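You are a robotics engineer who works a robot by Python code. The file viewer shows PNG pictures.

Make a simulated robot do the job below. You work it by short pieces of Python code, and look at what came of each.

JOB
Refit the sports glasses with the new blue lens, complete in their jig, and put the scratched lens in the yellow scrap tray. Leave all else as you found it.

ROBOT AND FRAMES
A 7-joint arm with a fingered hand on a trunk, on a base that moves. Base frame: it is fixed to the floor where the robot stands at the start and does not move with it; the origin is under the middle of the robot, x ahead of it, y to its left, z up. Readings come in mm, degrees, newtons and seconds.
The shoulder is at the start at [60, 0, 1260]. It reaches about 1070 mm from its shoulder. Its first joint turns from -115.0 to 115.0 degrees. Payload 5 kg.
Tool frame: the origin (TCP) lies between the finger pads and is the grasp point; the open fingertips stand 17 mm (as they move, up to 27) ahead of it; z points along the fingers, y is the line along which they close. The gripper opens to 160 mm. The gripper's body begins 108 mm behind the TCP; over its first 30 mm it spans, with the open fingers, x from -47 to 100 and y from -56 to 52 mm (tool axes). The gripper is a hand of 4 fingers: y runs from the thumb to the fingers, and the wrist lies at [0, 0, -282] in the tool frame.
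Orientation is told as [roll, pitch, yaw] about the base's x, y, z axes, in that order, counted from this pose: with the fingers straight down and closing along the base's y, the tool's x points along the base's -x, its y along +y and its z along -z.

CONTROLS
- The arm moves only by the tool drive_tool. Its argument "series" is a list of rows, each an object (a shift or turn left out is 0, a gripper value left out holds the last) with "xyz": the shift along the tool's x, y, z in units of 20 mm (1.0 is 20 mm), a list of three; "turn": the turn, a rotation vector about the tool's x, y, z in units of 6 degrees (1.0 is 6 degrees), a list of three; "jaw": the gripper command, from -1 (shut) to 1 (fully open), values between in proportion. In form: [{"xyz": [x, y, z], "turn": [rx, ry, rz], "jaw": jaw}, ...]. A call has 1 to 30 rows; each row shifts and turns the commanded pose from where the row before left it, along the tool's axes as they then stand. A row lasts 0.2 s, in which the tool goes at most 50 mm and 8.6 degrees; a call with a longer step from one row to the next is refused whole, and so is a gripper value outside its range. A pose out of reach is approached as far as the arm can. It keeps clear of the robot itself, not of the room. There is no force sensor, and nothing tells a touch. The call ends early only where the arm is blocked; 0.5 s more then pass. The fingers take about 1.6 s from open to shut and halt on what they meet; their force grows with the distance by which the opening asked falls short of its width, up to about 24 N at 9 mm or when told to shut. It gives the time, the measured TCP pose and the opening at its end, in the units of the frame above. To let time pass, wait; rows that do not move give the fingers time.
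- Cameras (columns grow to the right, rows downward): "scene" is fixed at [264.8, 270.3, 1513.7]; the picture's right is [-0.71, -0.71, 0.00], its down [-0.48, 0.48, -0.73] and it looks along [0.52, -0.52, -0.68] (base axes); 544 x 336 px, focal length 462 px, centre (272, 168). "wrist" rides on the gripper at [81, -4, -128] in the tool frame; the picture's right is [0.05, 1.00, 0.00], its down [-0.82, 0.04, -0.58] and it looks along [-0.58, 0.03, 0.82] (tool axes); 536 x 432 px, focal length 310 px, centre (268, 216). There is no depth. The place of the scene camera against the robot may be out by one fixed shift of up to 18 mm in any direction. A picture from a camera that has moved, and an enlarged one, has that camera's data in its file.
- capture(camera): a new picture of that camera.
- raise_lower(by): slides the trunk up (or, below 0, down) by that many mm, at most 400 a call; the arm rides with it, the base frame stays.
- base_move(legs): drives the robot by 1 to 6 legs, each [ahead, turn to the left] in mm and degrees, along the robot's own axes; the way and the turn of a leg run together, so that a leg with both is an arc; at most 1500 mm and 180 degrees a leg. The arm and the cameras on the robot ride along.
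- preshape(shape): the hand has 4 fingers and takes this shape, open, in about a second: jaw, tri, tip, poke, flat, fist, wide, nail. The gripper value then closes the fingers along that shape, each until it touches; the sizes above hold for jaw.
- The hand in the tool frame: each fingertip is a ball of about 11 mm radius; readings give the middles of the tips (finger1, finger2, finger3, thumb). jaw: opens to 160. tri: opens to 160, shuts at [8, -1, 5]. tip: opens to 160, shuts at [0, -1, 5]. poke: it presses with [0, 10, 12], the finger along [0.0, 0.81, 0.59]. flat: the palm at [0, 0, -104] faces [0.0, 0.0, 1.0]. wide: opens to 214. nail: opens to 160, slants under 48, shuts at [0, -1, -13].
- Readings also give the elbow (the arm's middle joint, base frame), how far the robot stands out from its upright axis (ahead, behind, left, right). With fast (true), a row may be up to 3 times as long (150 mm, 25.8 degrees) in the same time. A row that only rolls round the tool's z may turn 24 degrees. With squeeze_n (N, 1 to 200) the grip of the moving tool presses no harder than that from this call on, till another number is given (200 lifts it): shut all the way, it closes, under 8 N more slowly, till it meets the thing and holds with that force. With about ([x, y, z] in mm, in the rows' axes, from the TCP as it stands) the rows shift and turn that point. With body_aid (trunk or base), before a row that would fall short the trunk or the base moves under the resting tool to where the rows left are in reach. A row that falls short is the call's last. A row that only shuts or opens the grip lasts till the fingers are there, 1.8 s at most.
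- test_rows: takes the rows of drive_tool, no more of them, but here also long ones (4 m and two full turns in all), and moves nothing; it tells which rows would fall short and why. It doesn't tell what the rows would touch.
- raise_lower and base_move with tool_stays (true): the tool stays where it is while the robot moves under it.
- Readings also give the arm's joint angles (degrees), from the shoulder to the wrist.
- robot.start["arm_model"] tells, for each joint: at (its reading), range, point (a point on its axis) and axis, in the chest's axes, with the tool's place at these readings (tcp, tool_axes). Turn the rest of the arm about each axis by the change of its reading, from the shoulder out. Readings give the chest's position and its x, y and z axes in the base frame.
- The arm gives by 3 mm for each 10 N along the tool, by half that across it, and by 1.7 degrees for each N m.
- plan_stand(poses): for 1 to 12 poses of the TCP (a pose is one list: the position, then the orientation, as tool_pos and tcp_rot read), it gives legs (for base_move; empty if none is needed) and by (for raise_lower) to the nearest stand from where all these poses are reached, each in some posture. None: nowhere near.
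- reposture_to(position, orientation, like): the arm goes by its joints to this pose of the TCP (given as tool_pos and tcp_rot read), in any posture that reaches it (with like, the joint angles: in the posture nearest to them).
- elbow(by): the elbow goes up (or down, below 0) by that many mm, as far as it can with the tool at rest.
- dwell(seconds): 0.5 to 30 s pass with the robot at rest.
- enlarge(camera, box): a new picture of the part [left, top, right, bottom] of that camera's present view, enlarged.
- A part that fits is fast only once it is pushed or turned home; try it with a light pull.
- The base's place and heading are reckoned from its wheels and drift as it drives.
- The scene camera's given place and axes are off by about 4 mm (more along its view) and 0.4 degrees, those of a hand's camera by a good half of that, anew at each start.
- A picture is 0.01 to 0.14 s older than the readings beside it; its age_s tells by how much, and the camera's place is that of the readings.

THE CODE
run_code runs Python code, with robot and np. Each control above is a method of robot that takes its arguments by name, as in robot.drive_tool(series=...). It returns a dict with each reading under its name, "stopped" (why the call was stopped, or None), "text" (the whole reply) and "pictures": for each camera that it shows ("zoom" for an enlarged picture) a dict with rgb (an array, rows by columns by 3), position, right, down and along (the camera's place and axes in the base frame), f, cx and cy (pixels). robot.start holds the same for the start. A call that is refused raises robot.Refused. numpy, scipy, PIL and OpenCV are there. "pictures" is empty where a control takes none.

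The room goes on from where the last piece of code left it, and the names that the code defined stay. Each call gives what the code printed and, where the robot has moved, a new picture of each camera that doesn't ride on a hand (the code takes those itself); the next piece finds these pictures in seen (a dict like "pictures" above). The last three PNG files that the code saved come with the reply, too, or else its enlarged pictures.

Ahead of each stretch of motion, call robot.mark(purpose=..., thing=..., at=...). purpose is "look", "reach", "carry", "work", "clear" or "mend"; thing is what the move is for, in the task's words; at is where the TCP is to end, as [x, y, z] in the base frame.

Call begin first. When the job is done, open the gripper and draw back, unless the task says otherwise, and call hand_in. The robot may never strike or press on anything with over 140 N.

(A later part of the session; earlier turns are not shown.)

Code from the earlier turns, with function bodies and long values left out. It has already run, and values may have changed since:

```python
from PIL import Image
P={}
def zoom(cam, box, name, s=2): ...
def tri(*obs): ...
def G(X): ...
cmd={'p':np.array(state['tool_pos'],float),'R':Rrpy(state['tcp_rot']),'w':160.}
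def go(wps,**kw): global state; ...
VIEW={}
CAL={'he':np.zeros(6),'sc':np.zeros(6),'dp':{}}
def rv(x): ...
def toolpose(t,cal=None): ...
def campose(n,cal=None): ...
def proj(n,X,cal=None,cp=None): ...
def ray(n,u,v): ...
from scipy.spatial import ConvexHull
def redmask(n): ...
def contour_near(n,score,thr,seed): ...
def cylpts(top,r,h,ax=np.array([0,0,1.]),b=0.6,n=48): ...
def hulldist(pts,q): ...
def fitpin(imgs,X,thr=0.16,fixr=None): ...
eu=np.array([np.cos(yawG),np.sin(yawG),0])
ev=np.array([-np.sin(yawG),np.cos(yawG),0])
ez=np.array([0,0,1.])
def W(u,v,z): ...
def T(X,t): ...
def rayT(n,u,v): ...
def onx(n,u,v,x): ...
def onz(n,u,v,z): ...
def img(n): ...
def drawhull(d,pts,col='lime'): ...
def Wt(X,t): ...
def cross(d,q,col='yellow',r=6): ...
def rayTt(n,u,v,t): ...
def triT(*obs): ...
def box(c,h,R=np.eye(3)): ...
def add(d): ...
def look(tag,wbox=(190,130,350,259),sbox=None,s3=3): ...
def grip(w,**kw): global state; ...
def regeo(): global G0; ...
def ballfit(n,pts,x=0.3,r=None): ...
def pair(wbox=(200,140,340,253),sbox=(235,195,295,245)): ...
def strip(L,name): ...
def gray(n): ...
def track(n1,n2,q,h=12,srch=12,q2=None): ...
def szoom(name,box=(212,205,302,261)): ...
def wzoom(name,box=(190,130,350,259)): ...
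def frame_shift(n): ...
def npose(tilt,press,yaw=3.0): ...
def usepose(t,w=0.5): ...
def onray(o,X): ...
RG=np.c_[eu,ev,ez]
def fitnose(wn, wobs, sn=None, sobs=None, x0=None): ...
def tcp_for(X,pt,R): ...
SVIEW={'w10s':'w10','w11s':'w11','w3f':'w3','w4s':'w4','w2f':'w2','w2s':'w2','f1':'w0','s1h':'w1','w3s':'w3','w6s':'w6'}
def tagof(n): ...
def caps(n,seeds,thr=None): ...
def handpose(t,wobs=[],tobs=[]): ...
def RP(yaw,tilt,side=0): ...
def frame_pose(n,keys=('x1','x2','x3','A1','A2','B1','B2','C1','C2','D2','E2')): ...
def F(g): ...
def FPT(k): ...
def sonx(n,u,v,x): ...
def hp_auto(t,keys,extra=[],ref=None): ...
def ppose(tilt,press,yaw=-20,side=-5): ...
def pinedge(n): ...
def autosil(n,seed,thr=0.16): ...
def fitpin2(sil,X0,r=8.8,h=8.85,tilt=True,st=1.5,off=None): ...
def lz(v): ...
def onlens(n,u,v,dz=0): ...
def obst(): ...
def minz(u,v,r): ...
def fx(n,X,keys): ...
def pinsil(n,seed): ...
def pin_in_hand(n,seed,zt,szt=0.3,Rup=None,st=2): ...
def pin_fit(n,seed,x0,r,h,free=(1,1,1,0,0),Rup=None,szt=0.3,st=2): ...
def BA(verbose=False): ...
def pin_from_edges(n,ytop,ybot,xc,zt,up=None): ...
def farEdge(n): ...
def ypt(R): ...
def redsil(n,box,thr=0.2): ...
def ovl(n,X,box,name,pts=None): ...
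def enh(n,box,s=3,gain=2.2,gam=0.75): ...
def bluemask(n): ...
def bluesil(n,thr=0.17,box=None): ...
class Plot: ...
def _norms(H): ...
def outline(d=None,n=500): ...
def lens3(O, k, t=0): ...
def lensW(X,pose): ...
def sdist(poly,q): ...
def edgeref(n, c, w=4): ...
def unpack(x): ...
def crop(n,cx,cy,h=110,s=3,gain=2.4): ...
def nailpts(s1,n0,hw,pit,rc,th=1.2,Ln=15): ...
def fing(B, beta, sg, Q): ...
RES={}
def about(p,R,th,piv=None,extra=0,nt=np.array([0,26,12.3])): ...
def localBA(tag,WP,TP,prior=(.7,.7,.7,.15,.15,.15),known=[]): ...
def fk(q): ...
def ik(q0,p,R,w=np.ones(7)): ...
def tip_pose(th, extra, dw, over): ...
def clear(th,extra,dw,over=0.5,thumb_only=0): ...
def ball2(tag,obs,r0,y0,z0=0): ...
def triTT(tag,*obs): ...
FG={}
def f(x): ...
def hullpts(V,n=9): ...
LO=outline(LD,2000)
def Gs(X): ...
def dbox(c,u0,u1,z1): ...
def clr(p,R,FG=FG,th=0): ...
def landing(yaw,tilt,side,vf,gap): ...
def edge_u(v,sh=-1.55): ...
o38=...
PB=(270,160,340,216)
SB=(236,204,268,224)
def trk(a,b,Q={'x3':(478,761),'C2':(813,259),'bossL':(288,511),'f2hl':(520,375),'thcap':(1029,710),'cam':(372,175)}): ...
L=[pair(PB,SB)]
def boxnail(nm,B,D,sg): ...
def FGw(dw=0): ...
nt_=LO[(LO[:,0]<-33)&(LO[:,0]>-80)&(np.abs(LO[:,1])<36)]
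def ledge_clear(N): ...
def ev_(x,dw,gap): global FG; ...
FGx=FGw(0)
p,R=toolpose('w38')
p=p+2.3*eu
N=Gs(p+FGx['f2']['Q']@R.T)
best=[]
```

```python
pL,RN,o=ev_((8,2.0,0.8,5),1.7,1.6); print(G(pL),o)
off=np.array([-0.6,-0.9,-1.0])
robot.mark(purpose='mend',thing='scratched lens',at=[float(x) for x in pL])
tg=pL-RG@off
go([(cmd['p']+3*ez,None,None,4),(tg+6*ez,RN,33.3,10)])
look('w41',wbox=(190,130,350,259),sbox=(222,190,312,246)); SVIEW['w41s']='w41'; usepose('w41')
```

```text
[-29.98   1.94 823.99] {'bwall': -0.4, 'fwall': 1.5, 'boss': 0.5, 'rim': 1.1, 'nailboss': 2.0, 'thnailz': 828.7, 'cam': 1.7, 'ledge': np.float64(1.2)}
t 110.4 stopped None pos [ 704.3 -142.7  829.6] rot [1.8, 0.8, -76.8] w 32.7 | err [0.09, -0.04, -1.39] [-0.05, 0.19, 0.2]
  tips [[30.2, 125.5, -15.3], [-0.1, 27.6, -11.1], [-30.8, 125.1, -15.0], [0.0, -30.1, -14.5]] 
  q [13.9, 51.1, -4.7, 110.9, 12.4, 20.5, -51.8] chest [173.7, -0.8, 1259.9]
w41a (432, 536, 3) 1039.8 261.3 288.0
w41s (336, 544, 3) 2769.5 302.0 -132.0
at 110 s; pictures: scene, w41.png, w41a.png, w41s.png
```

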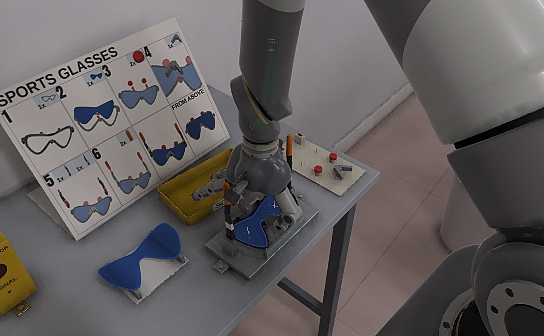

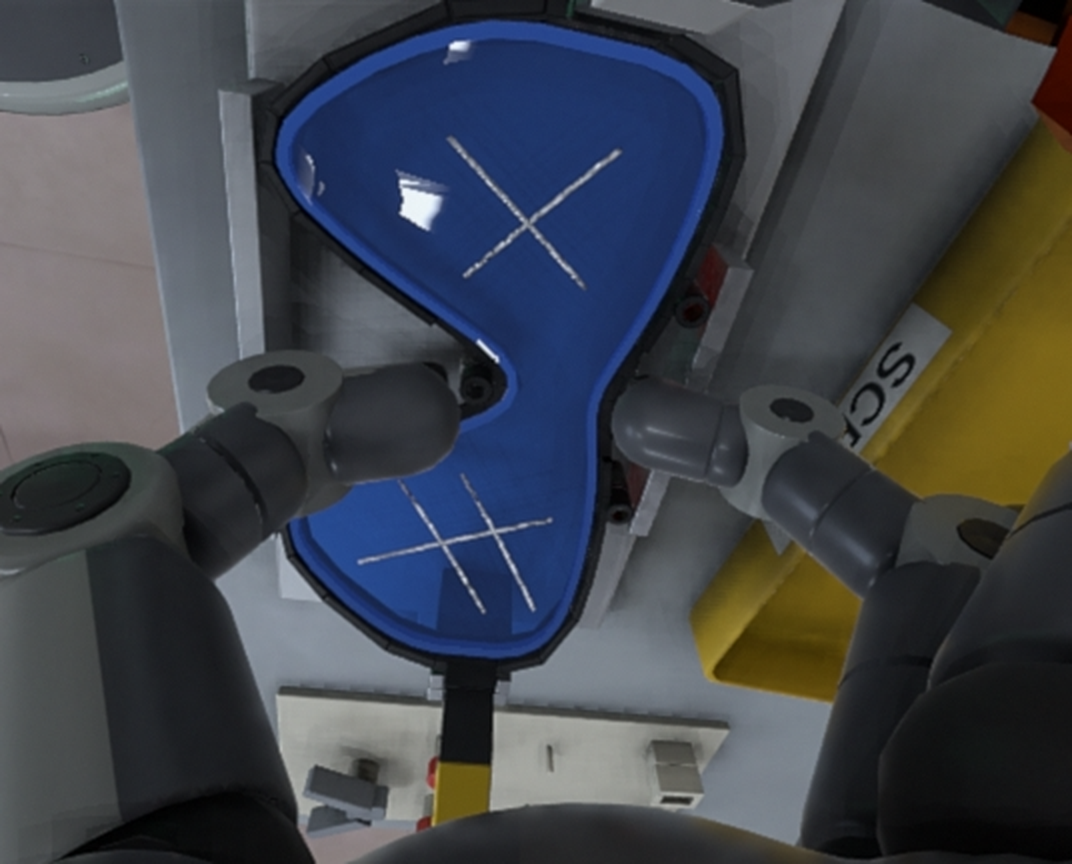

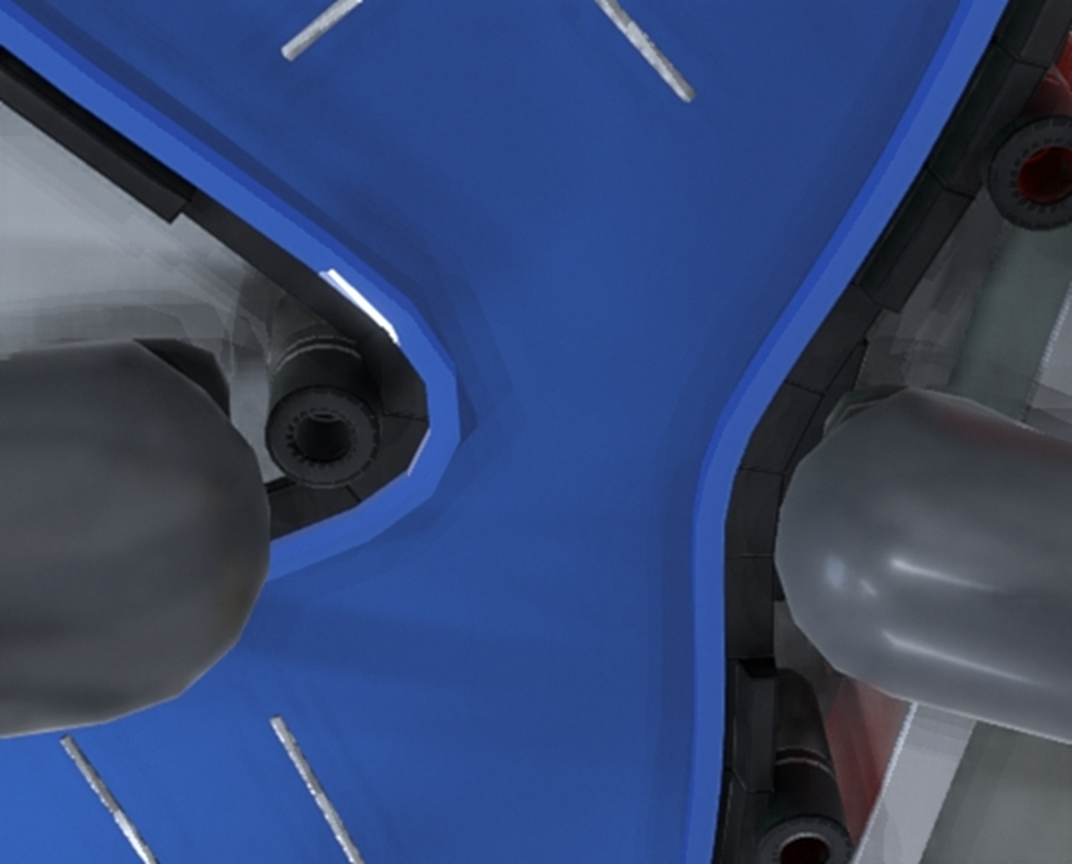

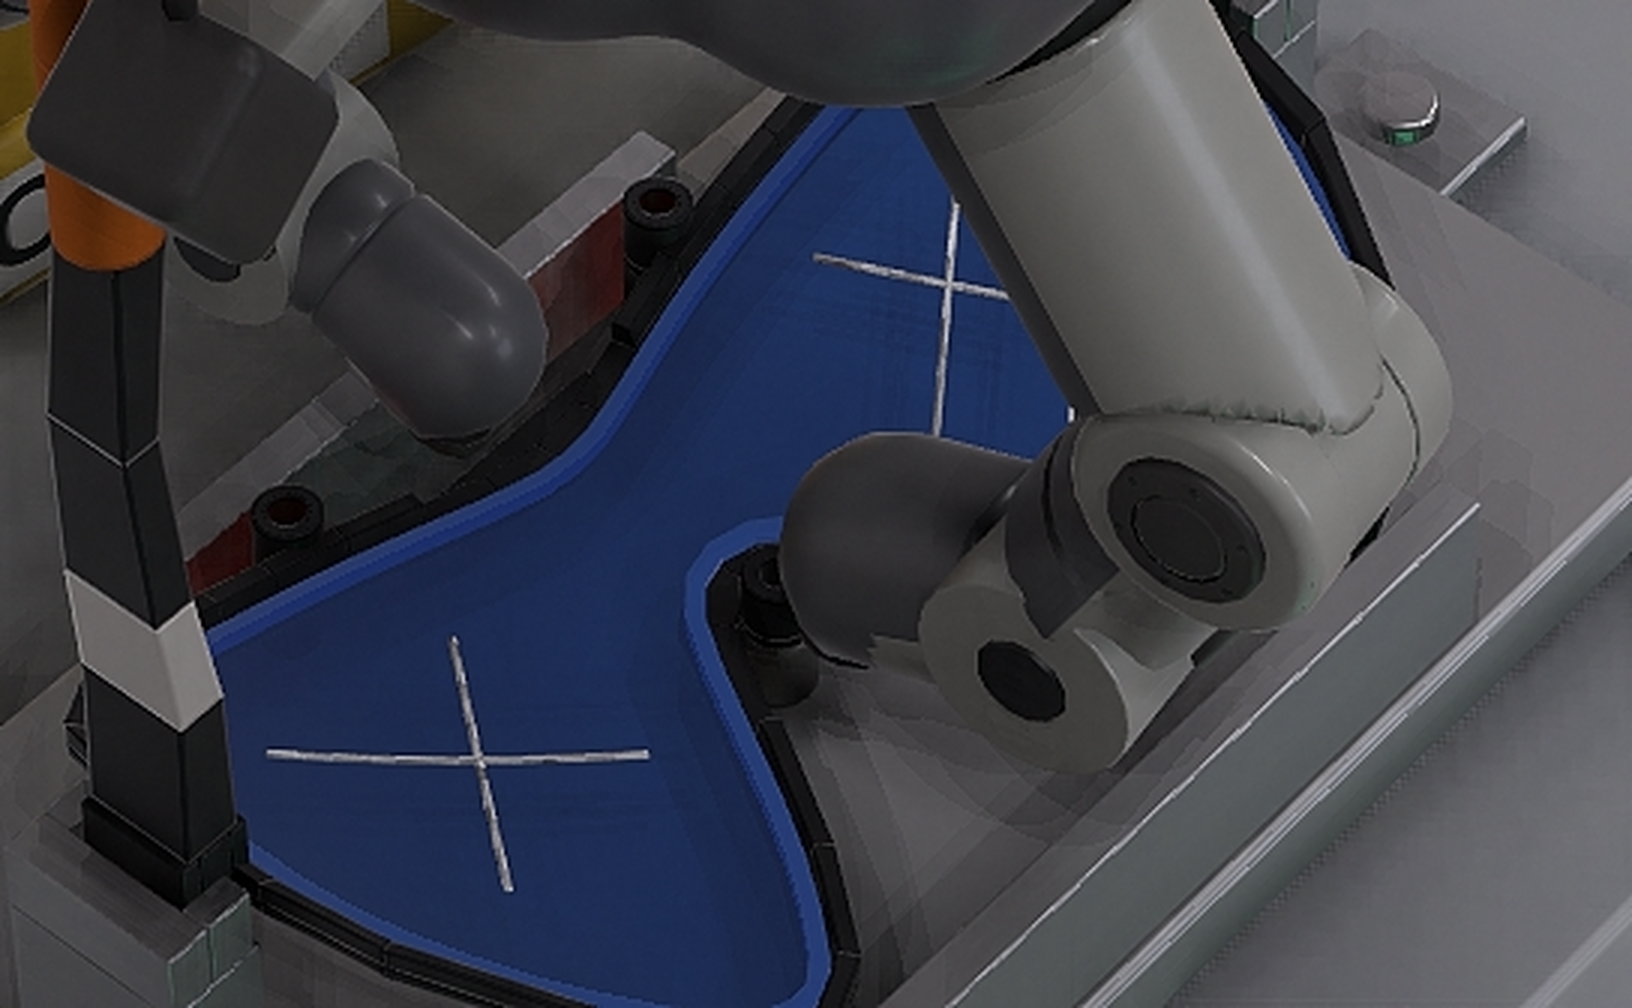

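```python
def meas(t,ref='w38'):
    """hand pose and finger position at tag t, by tracking features from the reference tag"""
    def tr(a,b,q,h=10,sr=26,q2=None):
        d,v=track(a,b,q,h=h,srch=sr,q2=q2); s=P[b]['s']; base=np.array(q2 if q2 is not None else q,float); return tuple(base+d*s)
    WP={}
    for k,(wn,qw,qs) in {'D2':('a',(745,112),(453,639)),'E2':('a',(322,70),(649,754)),'x3':('',(543,226),(479,761)),'B1':('a',(305,748),(937,437)),'bossL':('',(712,315),(288,511))}.items():
        pr=proj(t+wn,W(*o38[k])); WP[k]=[(t+wn,)+tr(ref+wn,t+wn,qw,sr=12,q2=pr),(t+'s',)+tr(ref+'s',t+'s',qs,sr=8)]
    ps=proj(t+'s',Wt(o38['big'],t)); pc=proj(t+'s',Wt(o38['thcap'],t))
    TP={'thcap':[(t,)+caps(t,[tuple(proj(t,Wt(o38['thcap'],t)))+(14,)])[0],(t+'s',)+caps(t+'s',[tuple(pc)+(35,)])[0]],'big':[(t,)+tr(ref,t,(73,489),h=20,sr=8),(t+'s',)+tr(ref+'s',t+'s',(1207,576),h=25,sr=10,q2=ps)]}
    o=localBA(t,WP,TP,known=[('thcap',0,13.25,0.2),('big',0,15.15,0.2),('x3',2,837.67,0.2),('D2',2,834.35,0.2),('bossL',2,838.14,0.2)])
    B0=np.array([0,26.77,-16.61]); qw=np.array(tr(ref+'a',t+'a',(790,560),h=45,sr=22))-(790,560)+proj(ref+'a',Wt(B0,ref))
    q0=proj(ref+'s',Wt(B0,ref)); q1=proj(t+'s',Wt(B0,t)); qs=np.array(tr(ref+'s',t+'s',q0+(15,0),h=22,sr=10,q2=q1+(15,0)))-(15,0)
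    X,r=tri((t+'a',)+tuple(qw),(t+'s',)+tuple(qs)); print('f2 centre',G(X),'tool',T(X,t),np.round(r,2)); o['f2']=X; return o
o41=meas('w41')
p,R=toolpose('w41'); Bt=T(o41['f2'],'w41'); FG=FGw(0)
for k in FG['f2']: FG['f2'][k]=FG['f2'][k]+(Bt-[0,26.4,-16.3])*[0,1,1]
for k in FG['th']: FG['th'][k]=FG['th'][k]+[0,o41['thcap'][1]+50.6,0]
N=Gs(p+FG['f2']['Q']@R.T); dz=np.min(N[:,2]-829.7-0.004*(N[:,1]-.3)**2); print('gap',np.min(N[:,0]-edge_u(N[:,1])),'drop',dz)
for du in (0,-1,-3.5): q=p-dz*ez+du*eu; print(du,clr(q,R,FG),ledge_clear(Gs(q+FG['th']['Q']@R.T)))
```

```text
w41 hand [-30.37   2.77 831.35] cmd [-29.38   2.84 830.99] ypt [8.1 1.9 0.6] d [-1.02 -0.13  1.05 -0.17 -0.09  0.  ]
  D2 [-23.98  29.46 834.27] [0.7, 1.4]
  E2 [-50.45  27.78 834.38] [1.1, 2.0]
  x3 [-39.45  42.16 837.67] [0.1, 0.1]
  B1 [-44.48 -26.18 835.08] [3.5, 12.6]
  bossL [ -0.89  30.23 838.14] [0.5, 0.3]
  thcap [ 13.16 -50.87 -24.3 ] [1.6, 0.4]
  big [ 15.1  -70.03 -62.15] [0.9, 0.4]
f2 centre [  1.42   1.45 839.86] tool [-5.7  31.56 -7.51] [0.18 0.18]
gap 4.526810530233897 drop -1.4852777351965913
0 {'bwall': -1.6, 'fwall': 9.6, 'boss': 5.7, 'rim': 7.7, 'nailboss': 3.1, 'thnailz': 837.6, 'cam': 1.9} 7.633156741938819
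-1 {'bwall': -1.2, 'fwall': 9.2, 'boss': 6.3, 'rim': 7.8, 'nailboss': 3.5, 'thnailz': 837.6, 'cam': 2.9} 7.633156741938819
-3.5 {'bwall': -0.2, 'fwall': 8.3, 'boss': 7.9, 'rim': 8.5, 'nailboss': 5.3, 'thnailz': 837.6, 'cam': 5.3} 7.633156741938819
at 110 s; pictures: none, as the robot has not moved
```

```python
CAL['dp'].pop('w41')
WP={'nboss':[('w41a',324,436),('w41s',775,573)],'bossL':[('w41a',1050,173),('w41s',288,511)],'D2':[('w41a',691,98),('w41s',453,639)],'E2':[('w41a',286,56),('w41s',649,754)],'C2':[('w41',552,520),('w41s',814,259)],'x3':[('w41',529,222),('w41s',479,761)]}
TP={'thcap':[('w41',)+caps('w41',[(276,378,14)])[0],('w41s',)+caps('w41s',[(1021,681,35)])[0]],'big':[('w41',64,491),('w41s',1187,530)]}
o41=localBA('w41',WP,TP,known=[('thcap',0,13.25,0.2),('big',0,15.15,0.2),('x3',2,837.67,0.2),('D2',2,834.35,0.2),('nboss',2,834.7,0.2),('bossL',2,838.14,0.2)])
def f2fit(t,qw,qs):
    b=ball2(t,{t+'a':qw,t+'s':qs},10.75,27,-16); print('   f2 centre',G(Wt(b[:3],t))); return b
b38=f2fit('w38',[(755,552),(764,497),(799,447),(768,617),(813,677),(857,702)],[(587,380),(582,415),(562,447),(536,468),(500,478),(576,333)])
b41=f2fit('w41',[(776,548),(786,493),(821,443),(789,613),(834,673),(878,698)],[(546,335),(541,372),(521,404),(495,425),(460,437),(535,290)])
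p,R=toolpose('w41'); FG=FGw(0)
for k in FG['f2']: FG['f2'][k]=FG['f2'][k]+(b41[:3]-[0,26.4,-16.3])*[0,1,1]
for k in FG['th']: FG['th'][k]=FG['th'][k]+[0,o41['thcap'][1]+50.6,0]
N=Gs(p+FG['f2']['Q']@R.T); dz=np.min(N[:,2]-829.7-0.004*(N[:,1]-.3)**2); print('gap',np.min(N[:,0]-edge_u(N[:,1])),'drop',dz)
for du in (0,-1,-3.5): q=p-dz*ez+du*eu; print(du,clr(q,R,FG),ledge_clear(Gs(q+FG['th']['Q']@R.T)))
```

```text
w41 hand [-30.36   2.54 829.98] cmd [-29.38   2.84 830.99] ypt [8.1 1.9 0.8] d [-0.99 -0.36 -0.32  0.04  0.04  0.01]
  nboss [-44.26   0.61 834.66] [0.4, 0.7]
  bossL [ -0.82  30.19 838.13] [0.3, 0.5]
  D2 [-24.25  29.67 834.38] [0.2, 0.5]
  E2 [-50.41  27.85 834.27] [0.2, 0.3]
  C2 [-18.41 -35.98 836.01] [0.7, 0.3]
  x3 [-39.47  42.27 837.69] [1.4, 0.7]
  thcap [ 13.3  -51.68 -25.33] [0.5, 0.4]
  big [ 15.14 -69.82 -62.41] [0.6, 0.4]
ball [  0.14  26.99 -16.46  10.93] res [ 0.  -0.  -0.4  0.2  0.3  0.2 -0.3  0.   0.1  0.2  0.1 -0.4  0.1  0. ]
   f2 centre [ -6.58   4.35 842.01]
ball [  0.56  28.24 -16.93  10.79] res [ 0.1  0.1 -0.2  0.1  0.1  0.1 -0.2 -0.  -0.   0.1  0.1 -0.2  0.   0.2]
   f2 centre [ -3.     6.73 847.83]
gap 1.1819663471393955 drop 6.524547632148431
0 {'bwall': -0.3, 'fwall': 1.4, 'boss': -0.0, 'rim': 1.2, 'nailboss': 1.7, 'thnailz': 828.2, 'cam': 1.9} 1.5878108013694332
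-1 {'bwall': 0.0, 'fwall': 0.7, 'boss': 0.9, 'rim': 1.6, 'nailboss': 2.7, 'thnailz': 828.2, 'cam': 2.8} 2.106332800741452
-3.5 {'bwall': 1.0, 'fwall': -0.6, 'boss': 3.1, 'rim': 2.6, 'nailboss': 5.1, 'thnailz': 828.2, 'cam': 5.3} 3.3851273952422796
at 110 s; pictures: none, as the robot has not moved
```

```python
robot.mark(purpose='reach',thing='scratched lens',at=[float(x) for x in cmd['p']-7*ez])
p0=cmd['p']+0.4*eu-0.4*ev
go([(p0-4*ez,None,None,4),(p0-7.8*ez,None,None,2)])
look('w42',wbox=(190,130,350,259),sbox=(222,190,312,246)); SVIEW['w42s']='w42'; usepose('w42')
zoom('wrist',[280,165,330,205],'w42b'); VIEW['w42b']='w42'
zoom('scene',[236,206,262,222],'w42t',3); SVIEW['w42t']='w42'
A=enh('w42b',(0,0,1072,864),1,3); B_=enh('w42t',(200,0,1400,864),1,3); strip([A,B_],'a.png'); img('w42a').save('b.png'); img('w42s').save('c.png')
```

```text
t 111.3 stopped None pos [ 702.5 -144.1  823.5] rot [2.0, 0.8, -76.7] w 33.3 | err [-2.14, -1.08, 0.31] [0.0, 0.0, 0.3]
  tips [[30.2, 125.5, -15.3], [0.0, 27.2, -11.5], [-30.8, 125.1, -15.0], [0.5, -30.3, -13.5]] 
  q [14.4, 52.0, -4.3, 110.5, 12.6, 19.7, -51.9] chest [173.5, -0.6, 1260.0]
w42a (432, 536, 3) 1039.8 261.3 288.0
w42s (336, 544, 3) 2769.5 302.0 -132.0
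w42b (432, 536, 3) 3328.6 -128.6 548.3
w42t (336, 544, 3) 7385.2 640.0 -568.0
at 111 s; pictures: scene, w42t.png, b.png, c.png
```

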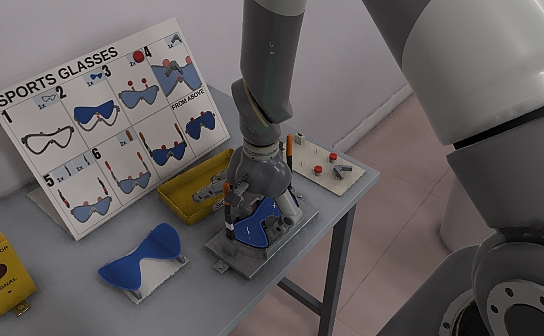

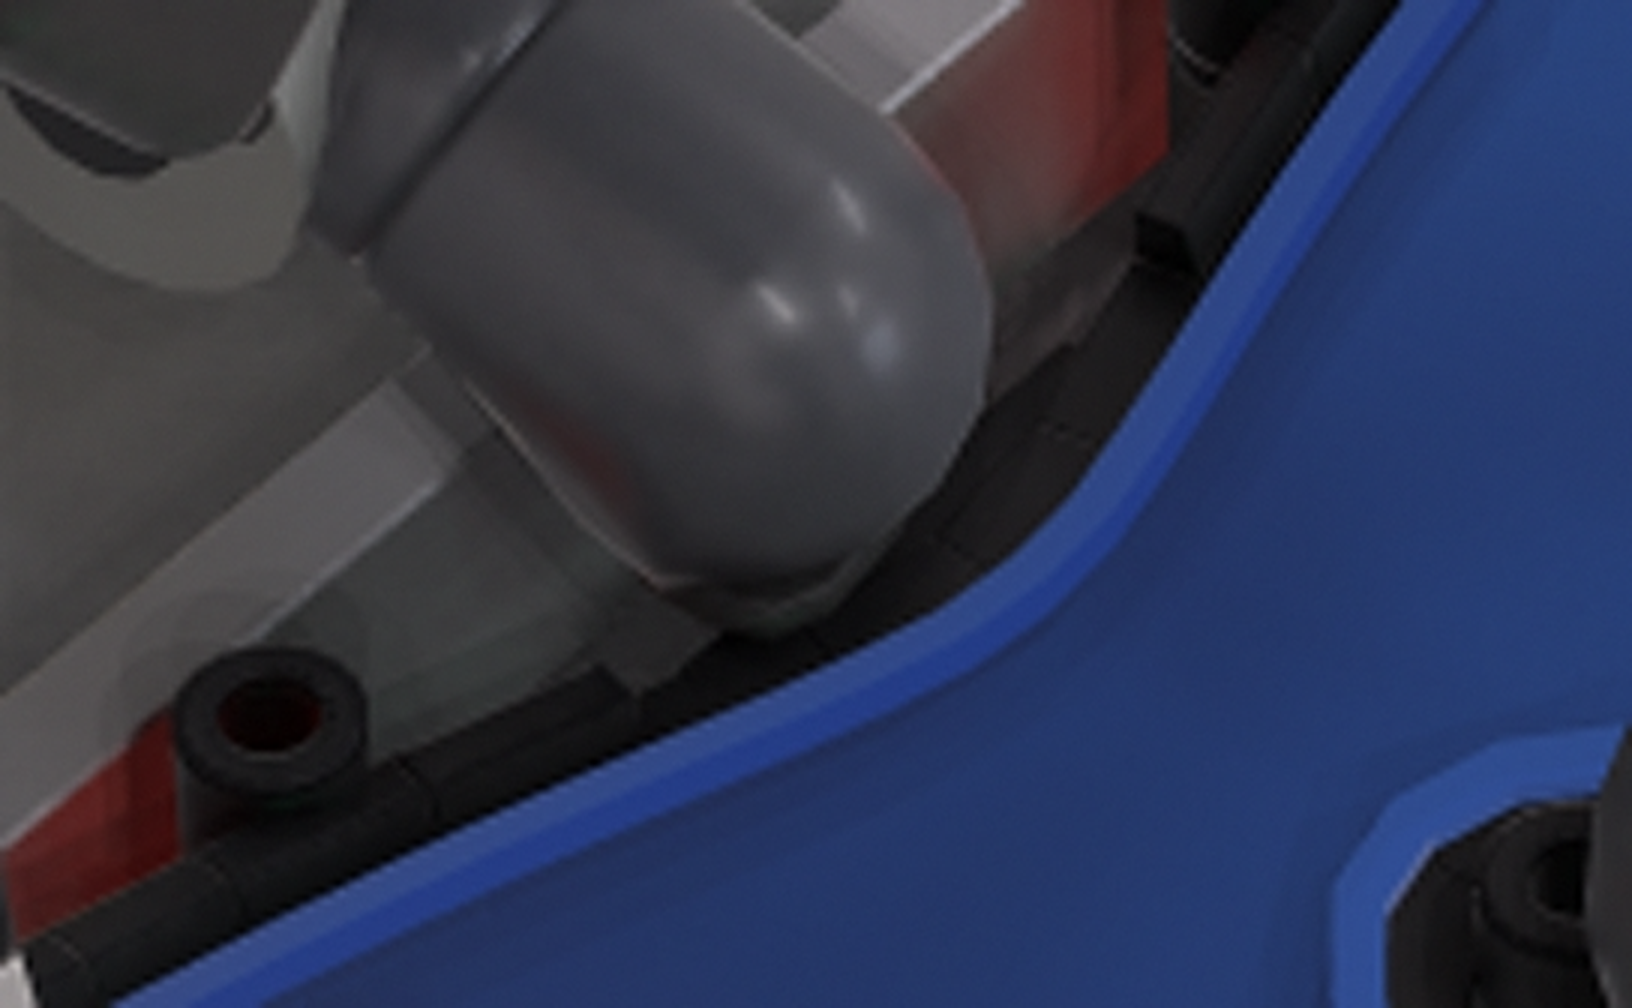

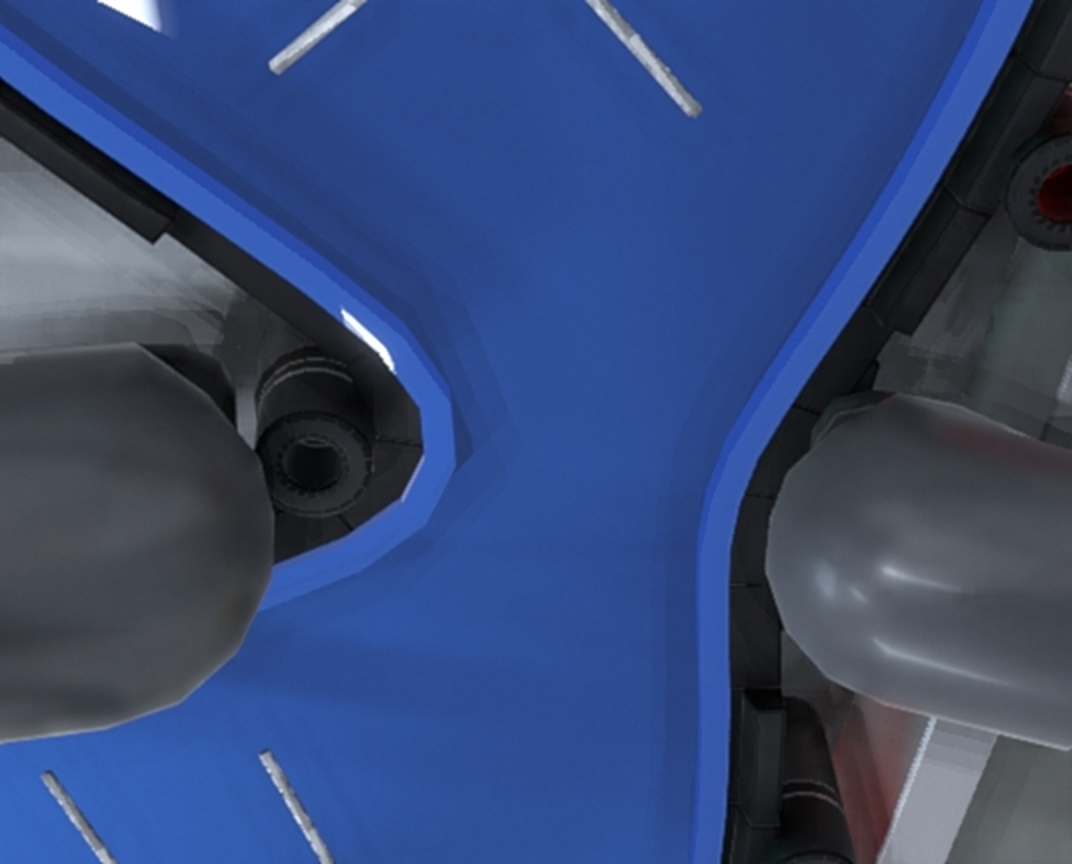

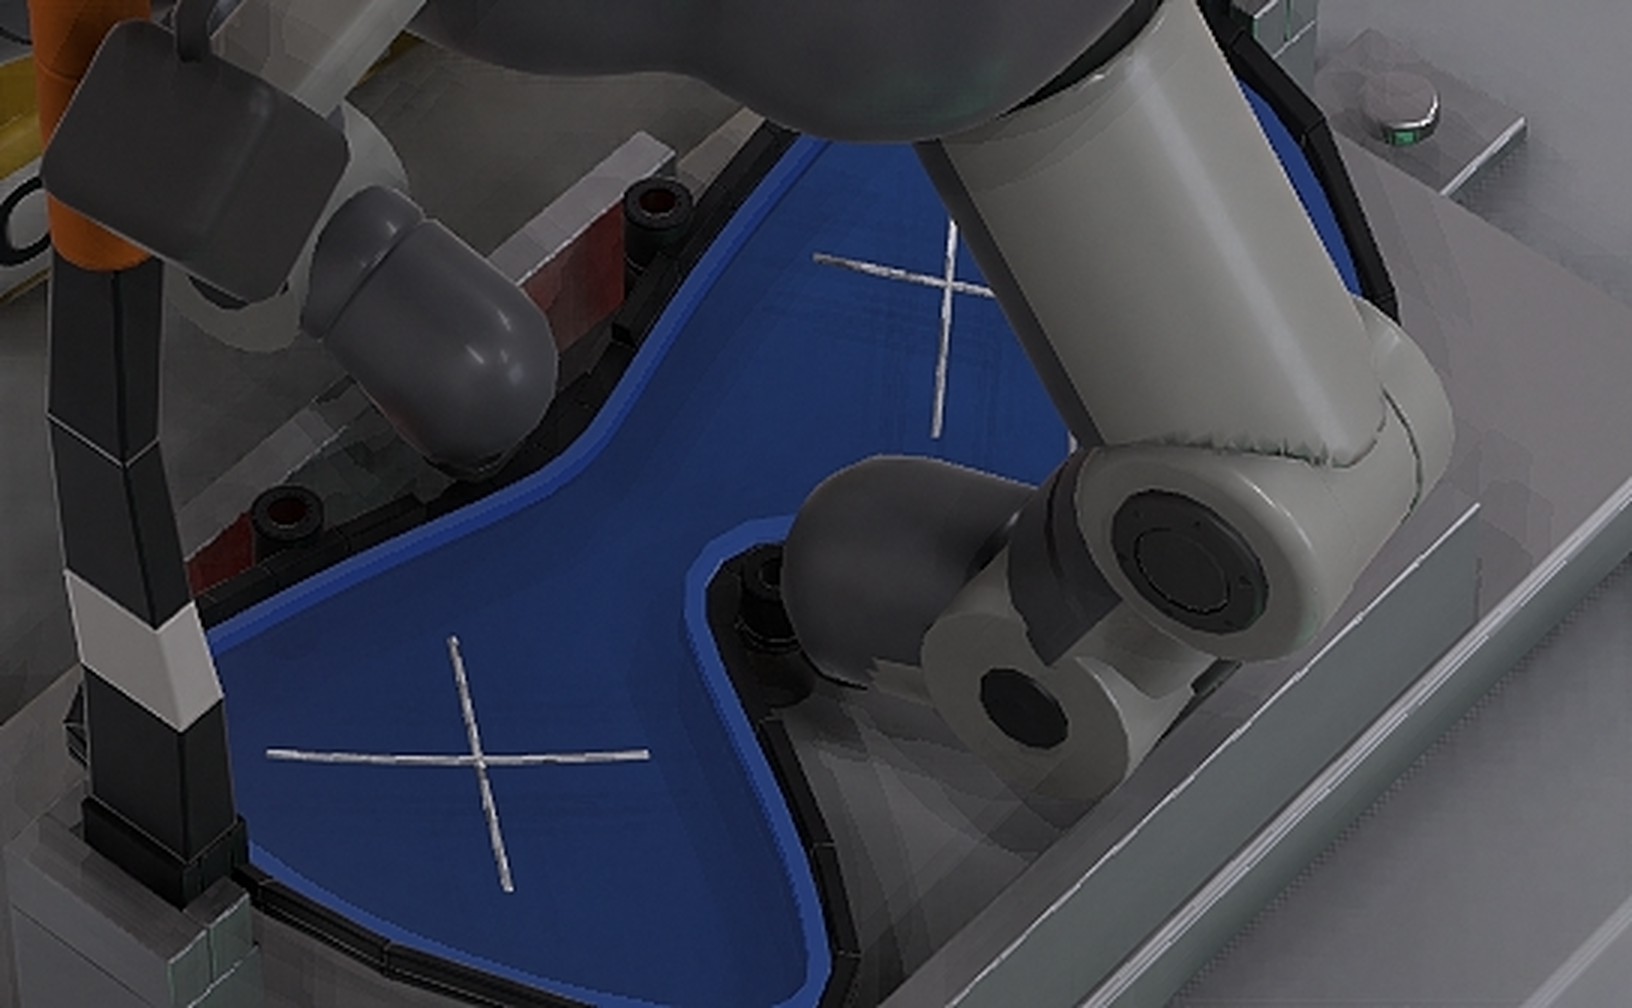

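```python
WP={'nboss':[('w42a',313,464),('w42s',775,573)],'D2':[('w42a',699,114),('w42s',453,639)],'E2':[('w42a',273,69),('w42s',649,754)],'B1':[('w42a',264,752),('w42s',936,437)]}
pr=proj('w42',W(*o41['x3'])); WP['x3']=[('w42',)+tuple(pr+track('w41','w42',(529,222),h=8,srch=8,q2=pr)[0]*2),('w42s',479,761)]
TP={'thcap':[('w42',)+caps('w42',[(277,379,14)])[0],('w42s',)+caps('w42s',[(1024,708,35)])[0]],'big':[('w42',65,491),('w42s',1190,562)]}
o42=localBA('w42',WP,TP,known=[('thcap',0,13.25,0.2),('big',0,15.15,0.2),('x3',2,837.67,0.2),('D2',2,834.35,0.2),('nboss',2,834.7,0.2)])
b42=f2fit('w42',[(767,553),(777,498),(812,448),(780,618),(825,678),(869,703)],[(557,364),(552,401),(532,433),(506,454),(471,466),(546,319)])
print('thumb DIP',G(Wt(o42['thcap']*[0,1,1],'w42')),caps('w42',[(790,410,13)]),caps('w41',[(790,410,13)]))
Image.fromarray(enh('w42s',(100,150,700,550),2,2.5)).save('a.png')
```

```text
w42 hand [-29.75   1.17 823.83] cmd [-28.98   2.44 823.19] ypt [8.2 2.  0.8] d [ 0.42 -0.79  0.49  0.01  0.02  0.01]
  nboss [-44.33   0.61 834.69] [0.3, 0.5]
  D2 [-24.16  29.64 834.34] [0.1, 0.1]
  E2 [-50.46  27.91 834.36] [0.2, 0.3]
  B1 [-44.53 -25.89 833.9 ] [0.4, 0.6]
  x3 [-39.49  42.26 837.7 ] [1.0, 0.6]
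  thcap [ 13.3  -51.5  -25.41] [0.5, 0.4]
  big [ 15.12 -69.77 -62.3 ] [0.3, 0.3]
ball [  0.43  27.69 -17.21  10.86] res [ 0.1  0.  -0.3  0.1  0.2  0.1 -0.2 -0.   0.   0.1  0.2 -0.2  0.1  0.1]
   f2 centre [ -2.98   5.18 842.  ]
thumb DIP [-81.52  -6.6  847.44] [(790.2, 411.0)] [(791.5, 410.2)]
at 111 s; pictures: a.png
```

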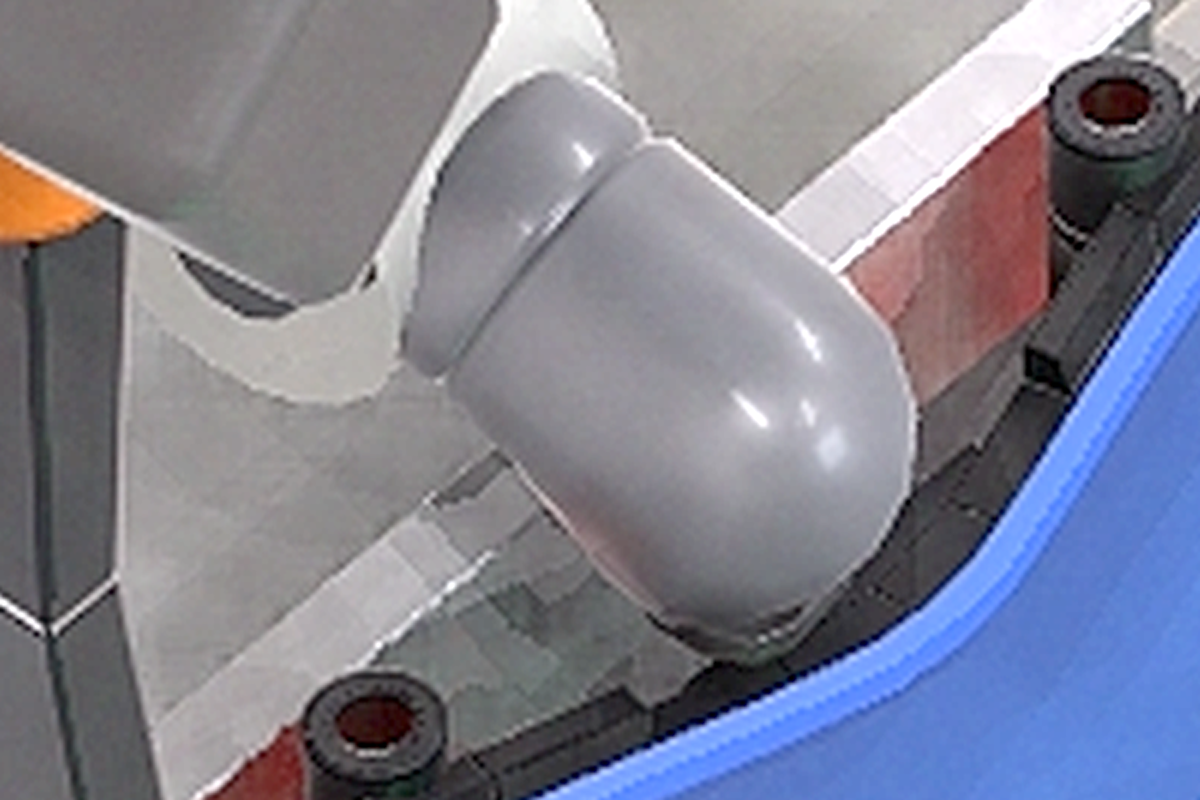

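```python
robot.mark(purpose='work',thing='scratched lens',at=[float(x) for x in cmd['p']-4*eu])
PB=(275,165,335,213); SB=(236,206,262,222)
def f2pos(t,ref='w42'):
    a=track(ref+'a',t+'a',(800,560),h=40,srch=18); s=track(ref+'s',t+'s',(500,372),h=14,srch=18)
    le=track(ref+'a',t+'a',(685,100),h=14,srch=45); ls=track(ref+'s',t+'s',(479,761),h=14,srch=8); fr=track(ref+'s',t+'s',(288,511),h=14,srch=8)
    print('   wrist: f2',a[0]*2/14.3,'lens',le[0]*2/14.3,'| scene: f2',s[0]*3/8.7,s[1],'lens',ls[0]*3/8.7,'frame',fr[0]*3/8.7,'| thcap',caps(t,[(280,379,14)]))
L=[pair(PB,SB)]
for i,(du,w_) in enumerate(((2.5,None),(0,29.3),(1.5,None))):
    if w_ is None: go([(cmd['p']-du*eu,None,None,1.5)])
    else: grip(w_)
    t='w43%d'%i; look(t,wbox=(190,130,350,259),sbox=(222,190,312,246)); SVIEW[t+'s']=t; usepose(t); f2pos(t); L.append(pair(PB,SB))
Image.fromarray(np.clip((np.concatenate(L,1)/255*2.4)**0.75*255,0,255).astype(np.uint8)).save('L.png')
```

```text
t 112.1 stopped None pos [ 702.  -144.5  823.8] rot [1.9, 0.8, -76.7] w 32.6 | err [-0.15, -1.26, 0.61] [-0.02, 0.1, 0.3]
  tips [[30.2, 125.5, -15.3], [0.0, 27.2, -11.5], [-30.8, 125.1, -15.0], [0.5, -30.3, -13.5]] 
  q [14.3, 51.9, -4.4, 110.7, 12.6, 19.7, -51.9] chest [173.8, -0.7, 1259.9]
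w430a (432, 536, 3) 1039.8 261.3 288.0
w430s (336, 544, 3) 2769.5 302.0 -132.0
   wrist: f2 [0.73 0.77] lens [1.33 0.63] | scene: f2 [0.52 0.86] 0.99 lens [0. 0.] frame [0. 0.] | thcap [(280.6, 379.2)]
t 112.8 stopped None pos [ 701.5 -144.6  822.5] rot [1.8, 0.8, -76.8] w 29.7 | err [-0.65, -1.36, -0.69] [-0.05, 0.19, 0.2]
  tips [[29.6, 116.1, -8.5], [0.3, 24.0, -12.9], [-30.2, 116.6, -7.8], [-0.5, -26.0, -15.2]] 
  q [14.3, 52.0, -4.4, 110.7, 12.6, 19.6, -51.8] chest [173.7, -0.8, 1259.8]
w431a (432, 536, 3) 1039.8 261.3 288.0
w431s (336, 544, 3) 2769.5 302.0 -132.0
   wrist: f2 [-0.8   1.96] lens [-2.66 -0.56] | scene: f2 [4.22 2.93] 0.99 lens [-2.76  2.24] frame [0. 0.] | thcap [(286.0, 380.5)]
t 113.5 stopped None pos [ 700.  -144.6  823.2] rot [1.7, 0.8, -76.6] w 27.7 | err [-0.66, -1.23, 0.01] [-0.07, 0.29, 0.4]
  tips [[29.8, 123.8, -14.4], [0.2, 25.1, -11.0], [-30.4, 125.0, -15.4], [0.1, -26.1, -13.8]] 
  q [14.3, 51.9, -4.4, 110.8, 12.6, 19.6, -51.8] chest [173.9, -0.7, 1259.9]
w432a (432, 536, 3) 1039.8 261.3 288.0
w432s (336, 544, 3) 2769.5 302.0 -132.0
   wrist: f2 [0.77 2.52] lens [-1.54 -0.42] | scene: f2 [3.62 3.62] 0.98 lens [-2.76  2.16] frame [-0.09  0.  ] | thcap [(286.2, 380.5)]
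at 114 s; pictures: scene, w432.png, w432a.png, w432s.png
```

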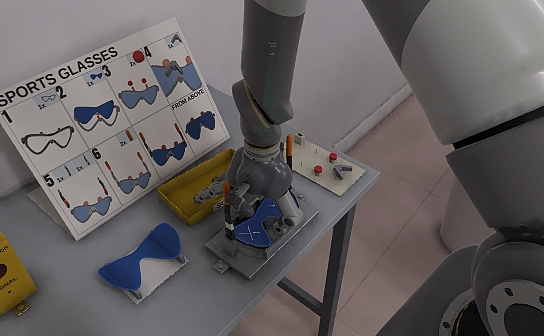

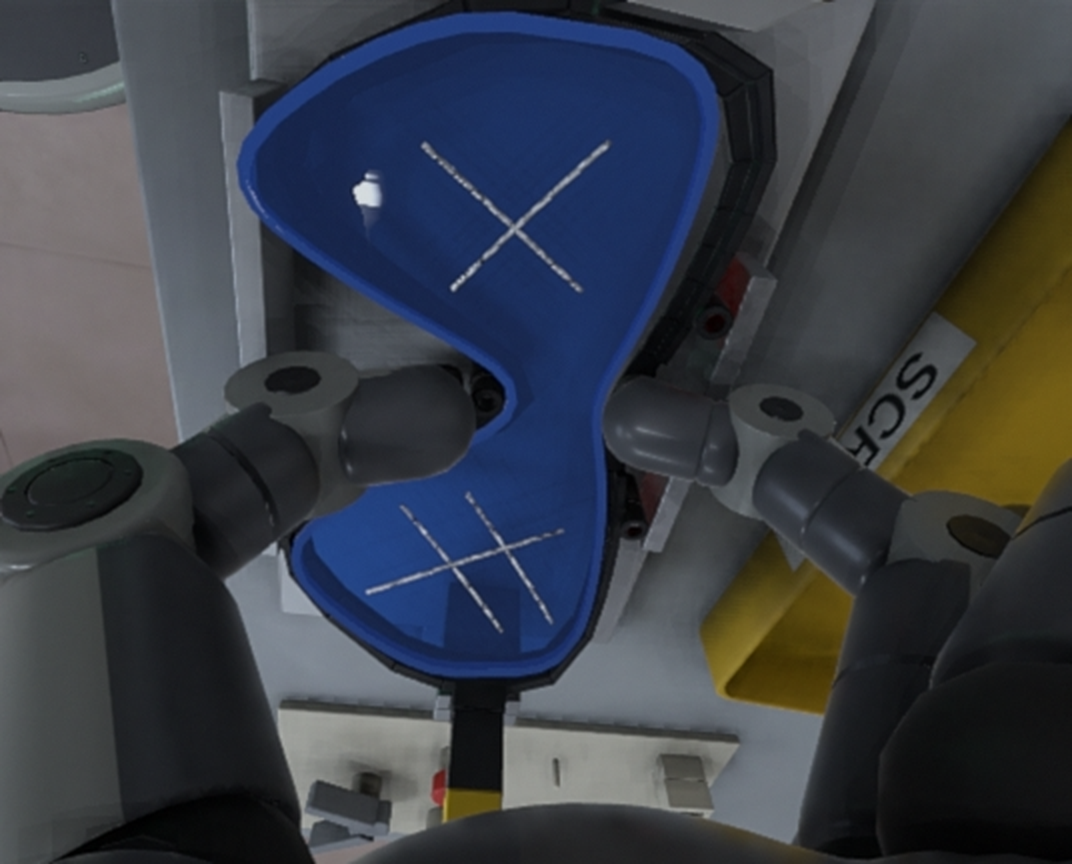

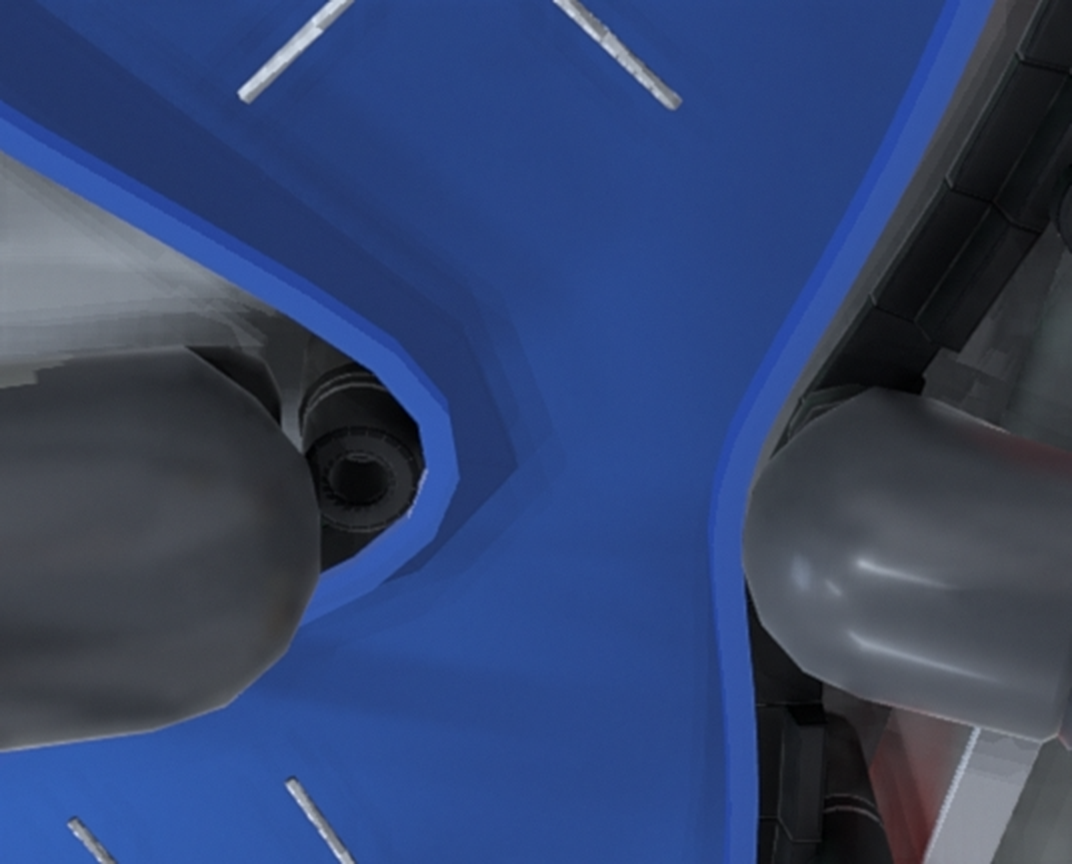

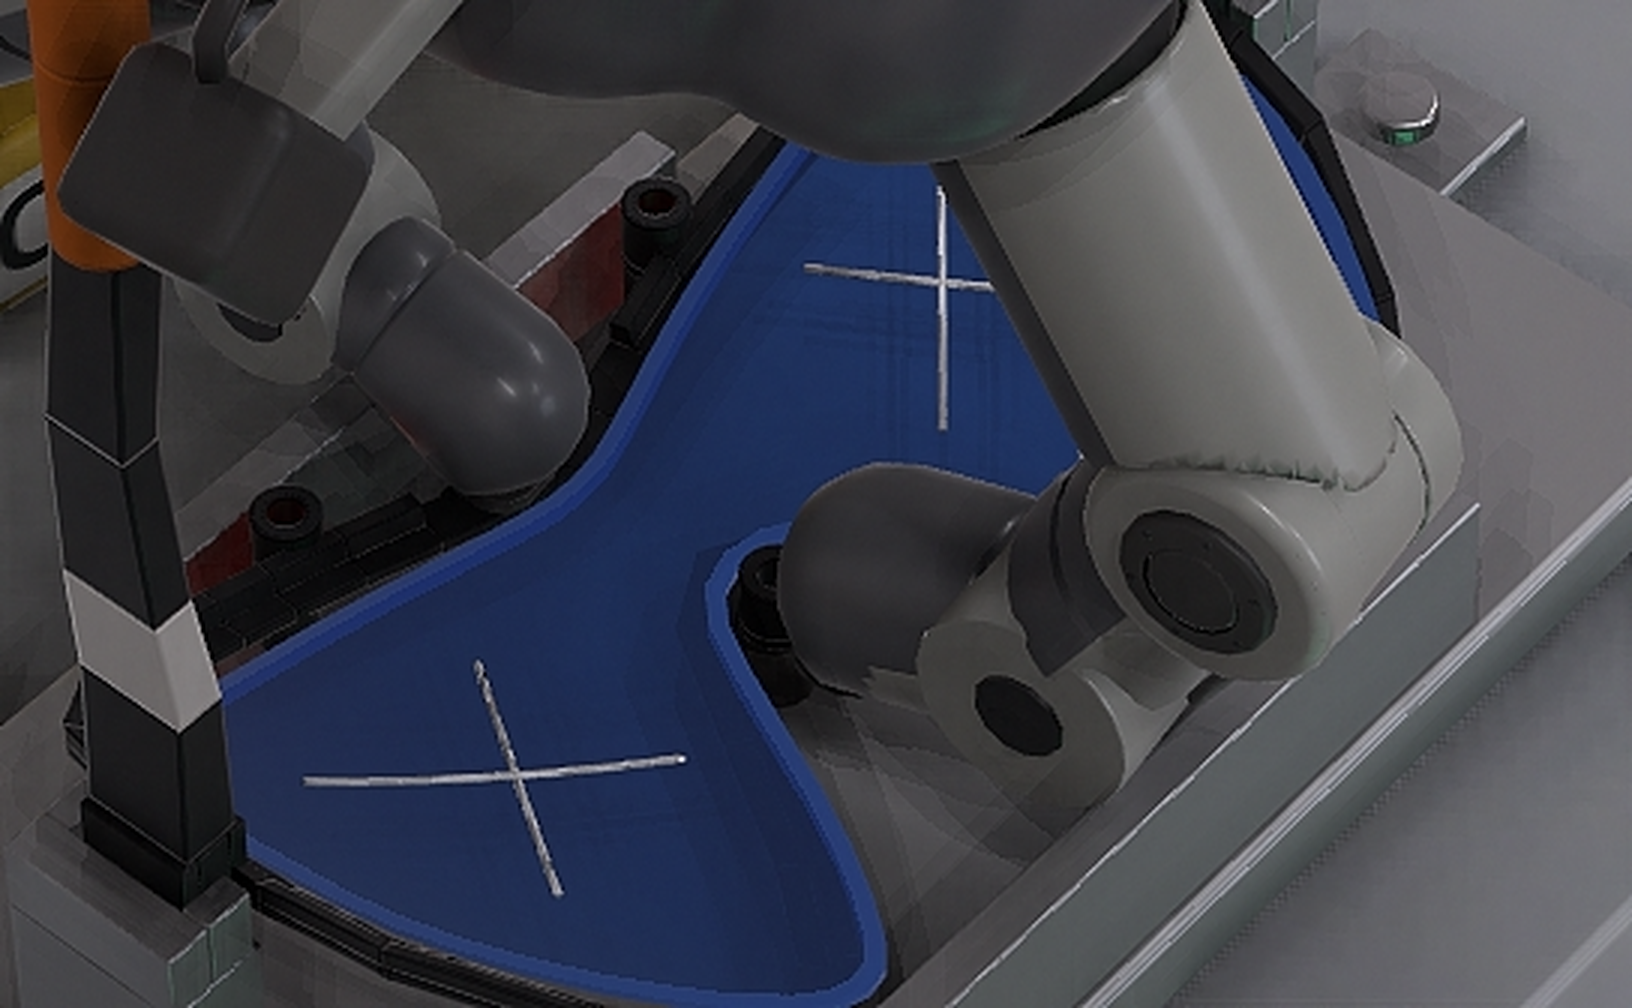

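```python
zoom('scene',[218,178,312,256],'k7',3)
zoom('scene',[140,135,290,235],'k8',3)
a=P['sa'] if False else None
print([ (k,P[k]['f'],P[k]['cx'],P[k]['cy']) for k in ('sa','j1','j2','h1','k6','k7')])
for q in ((230,350),(480,190),(700,20),(60,470)): print(q,track('k6','k7',q,h=14,srch=14))
strip([np.array(img('w430')),np.array(img('w431'))],'a.png')
```

```text
k7 (336, 544, 3) 1988.3 302.2 -43.1
k8 (336, 544, 3) 1550.9 463.5 110.9
[('sa', 969.3, 286.7, 79.8), ('j1', 1938.6, 311.9, -50.4), ('j2', 2067.9, 68.2, 192.6), ('h1', 912.3, 6.4, 134.4), ('k6', 1988.3, 302.2, -43.1), ('k7', 1988.3, 302.2, -43.1)]
(230, 350) (array([1.75, 1.  ]), 0.97)
(480, 190) (array([9.  , 4.25]), 0.38)
(700, 20) (array([3.75, 2.25]), 0.66)
(60, 470) (array([3.25, 0.  ]), 0.97)
at 114 s; pictures: k7.png, k8.png
```

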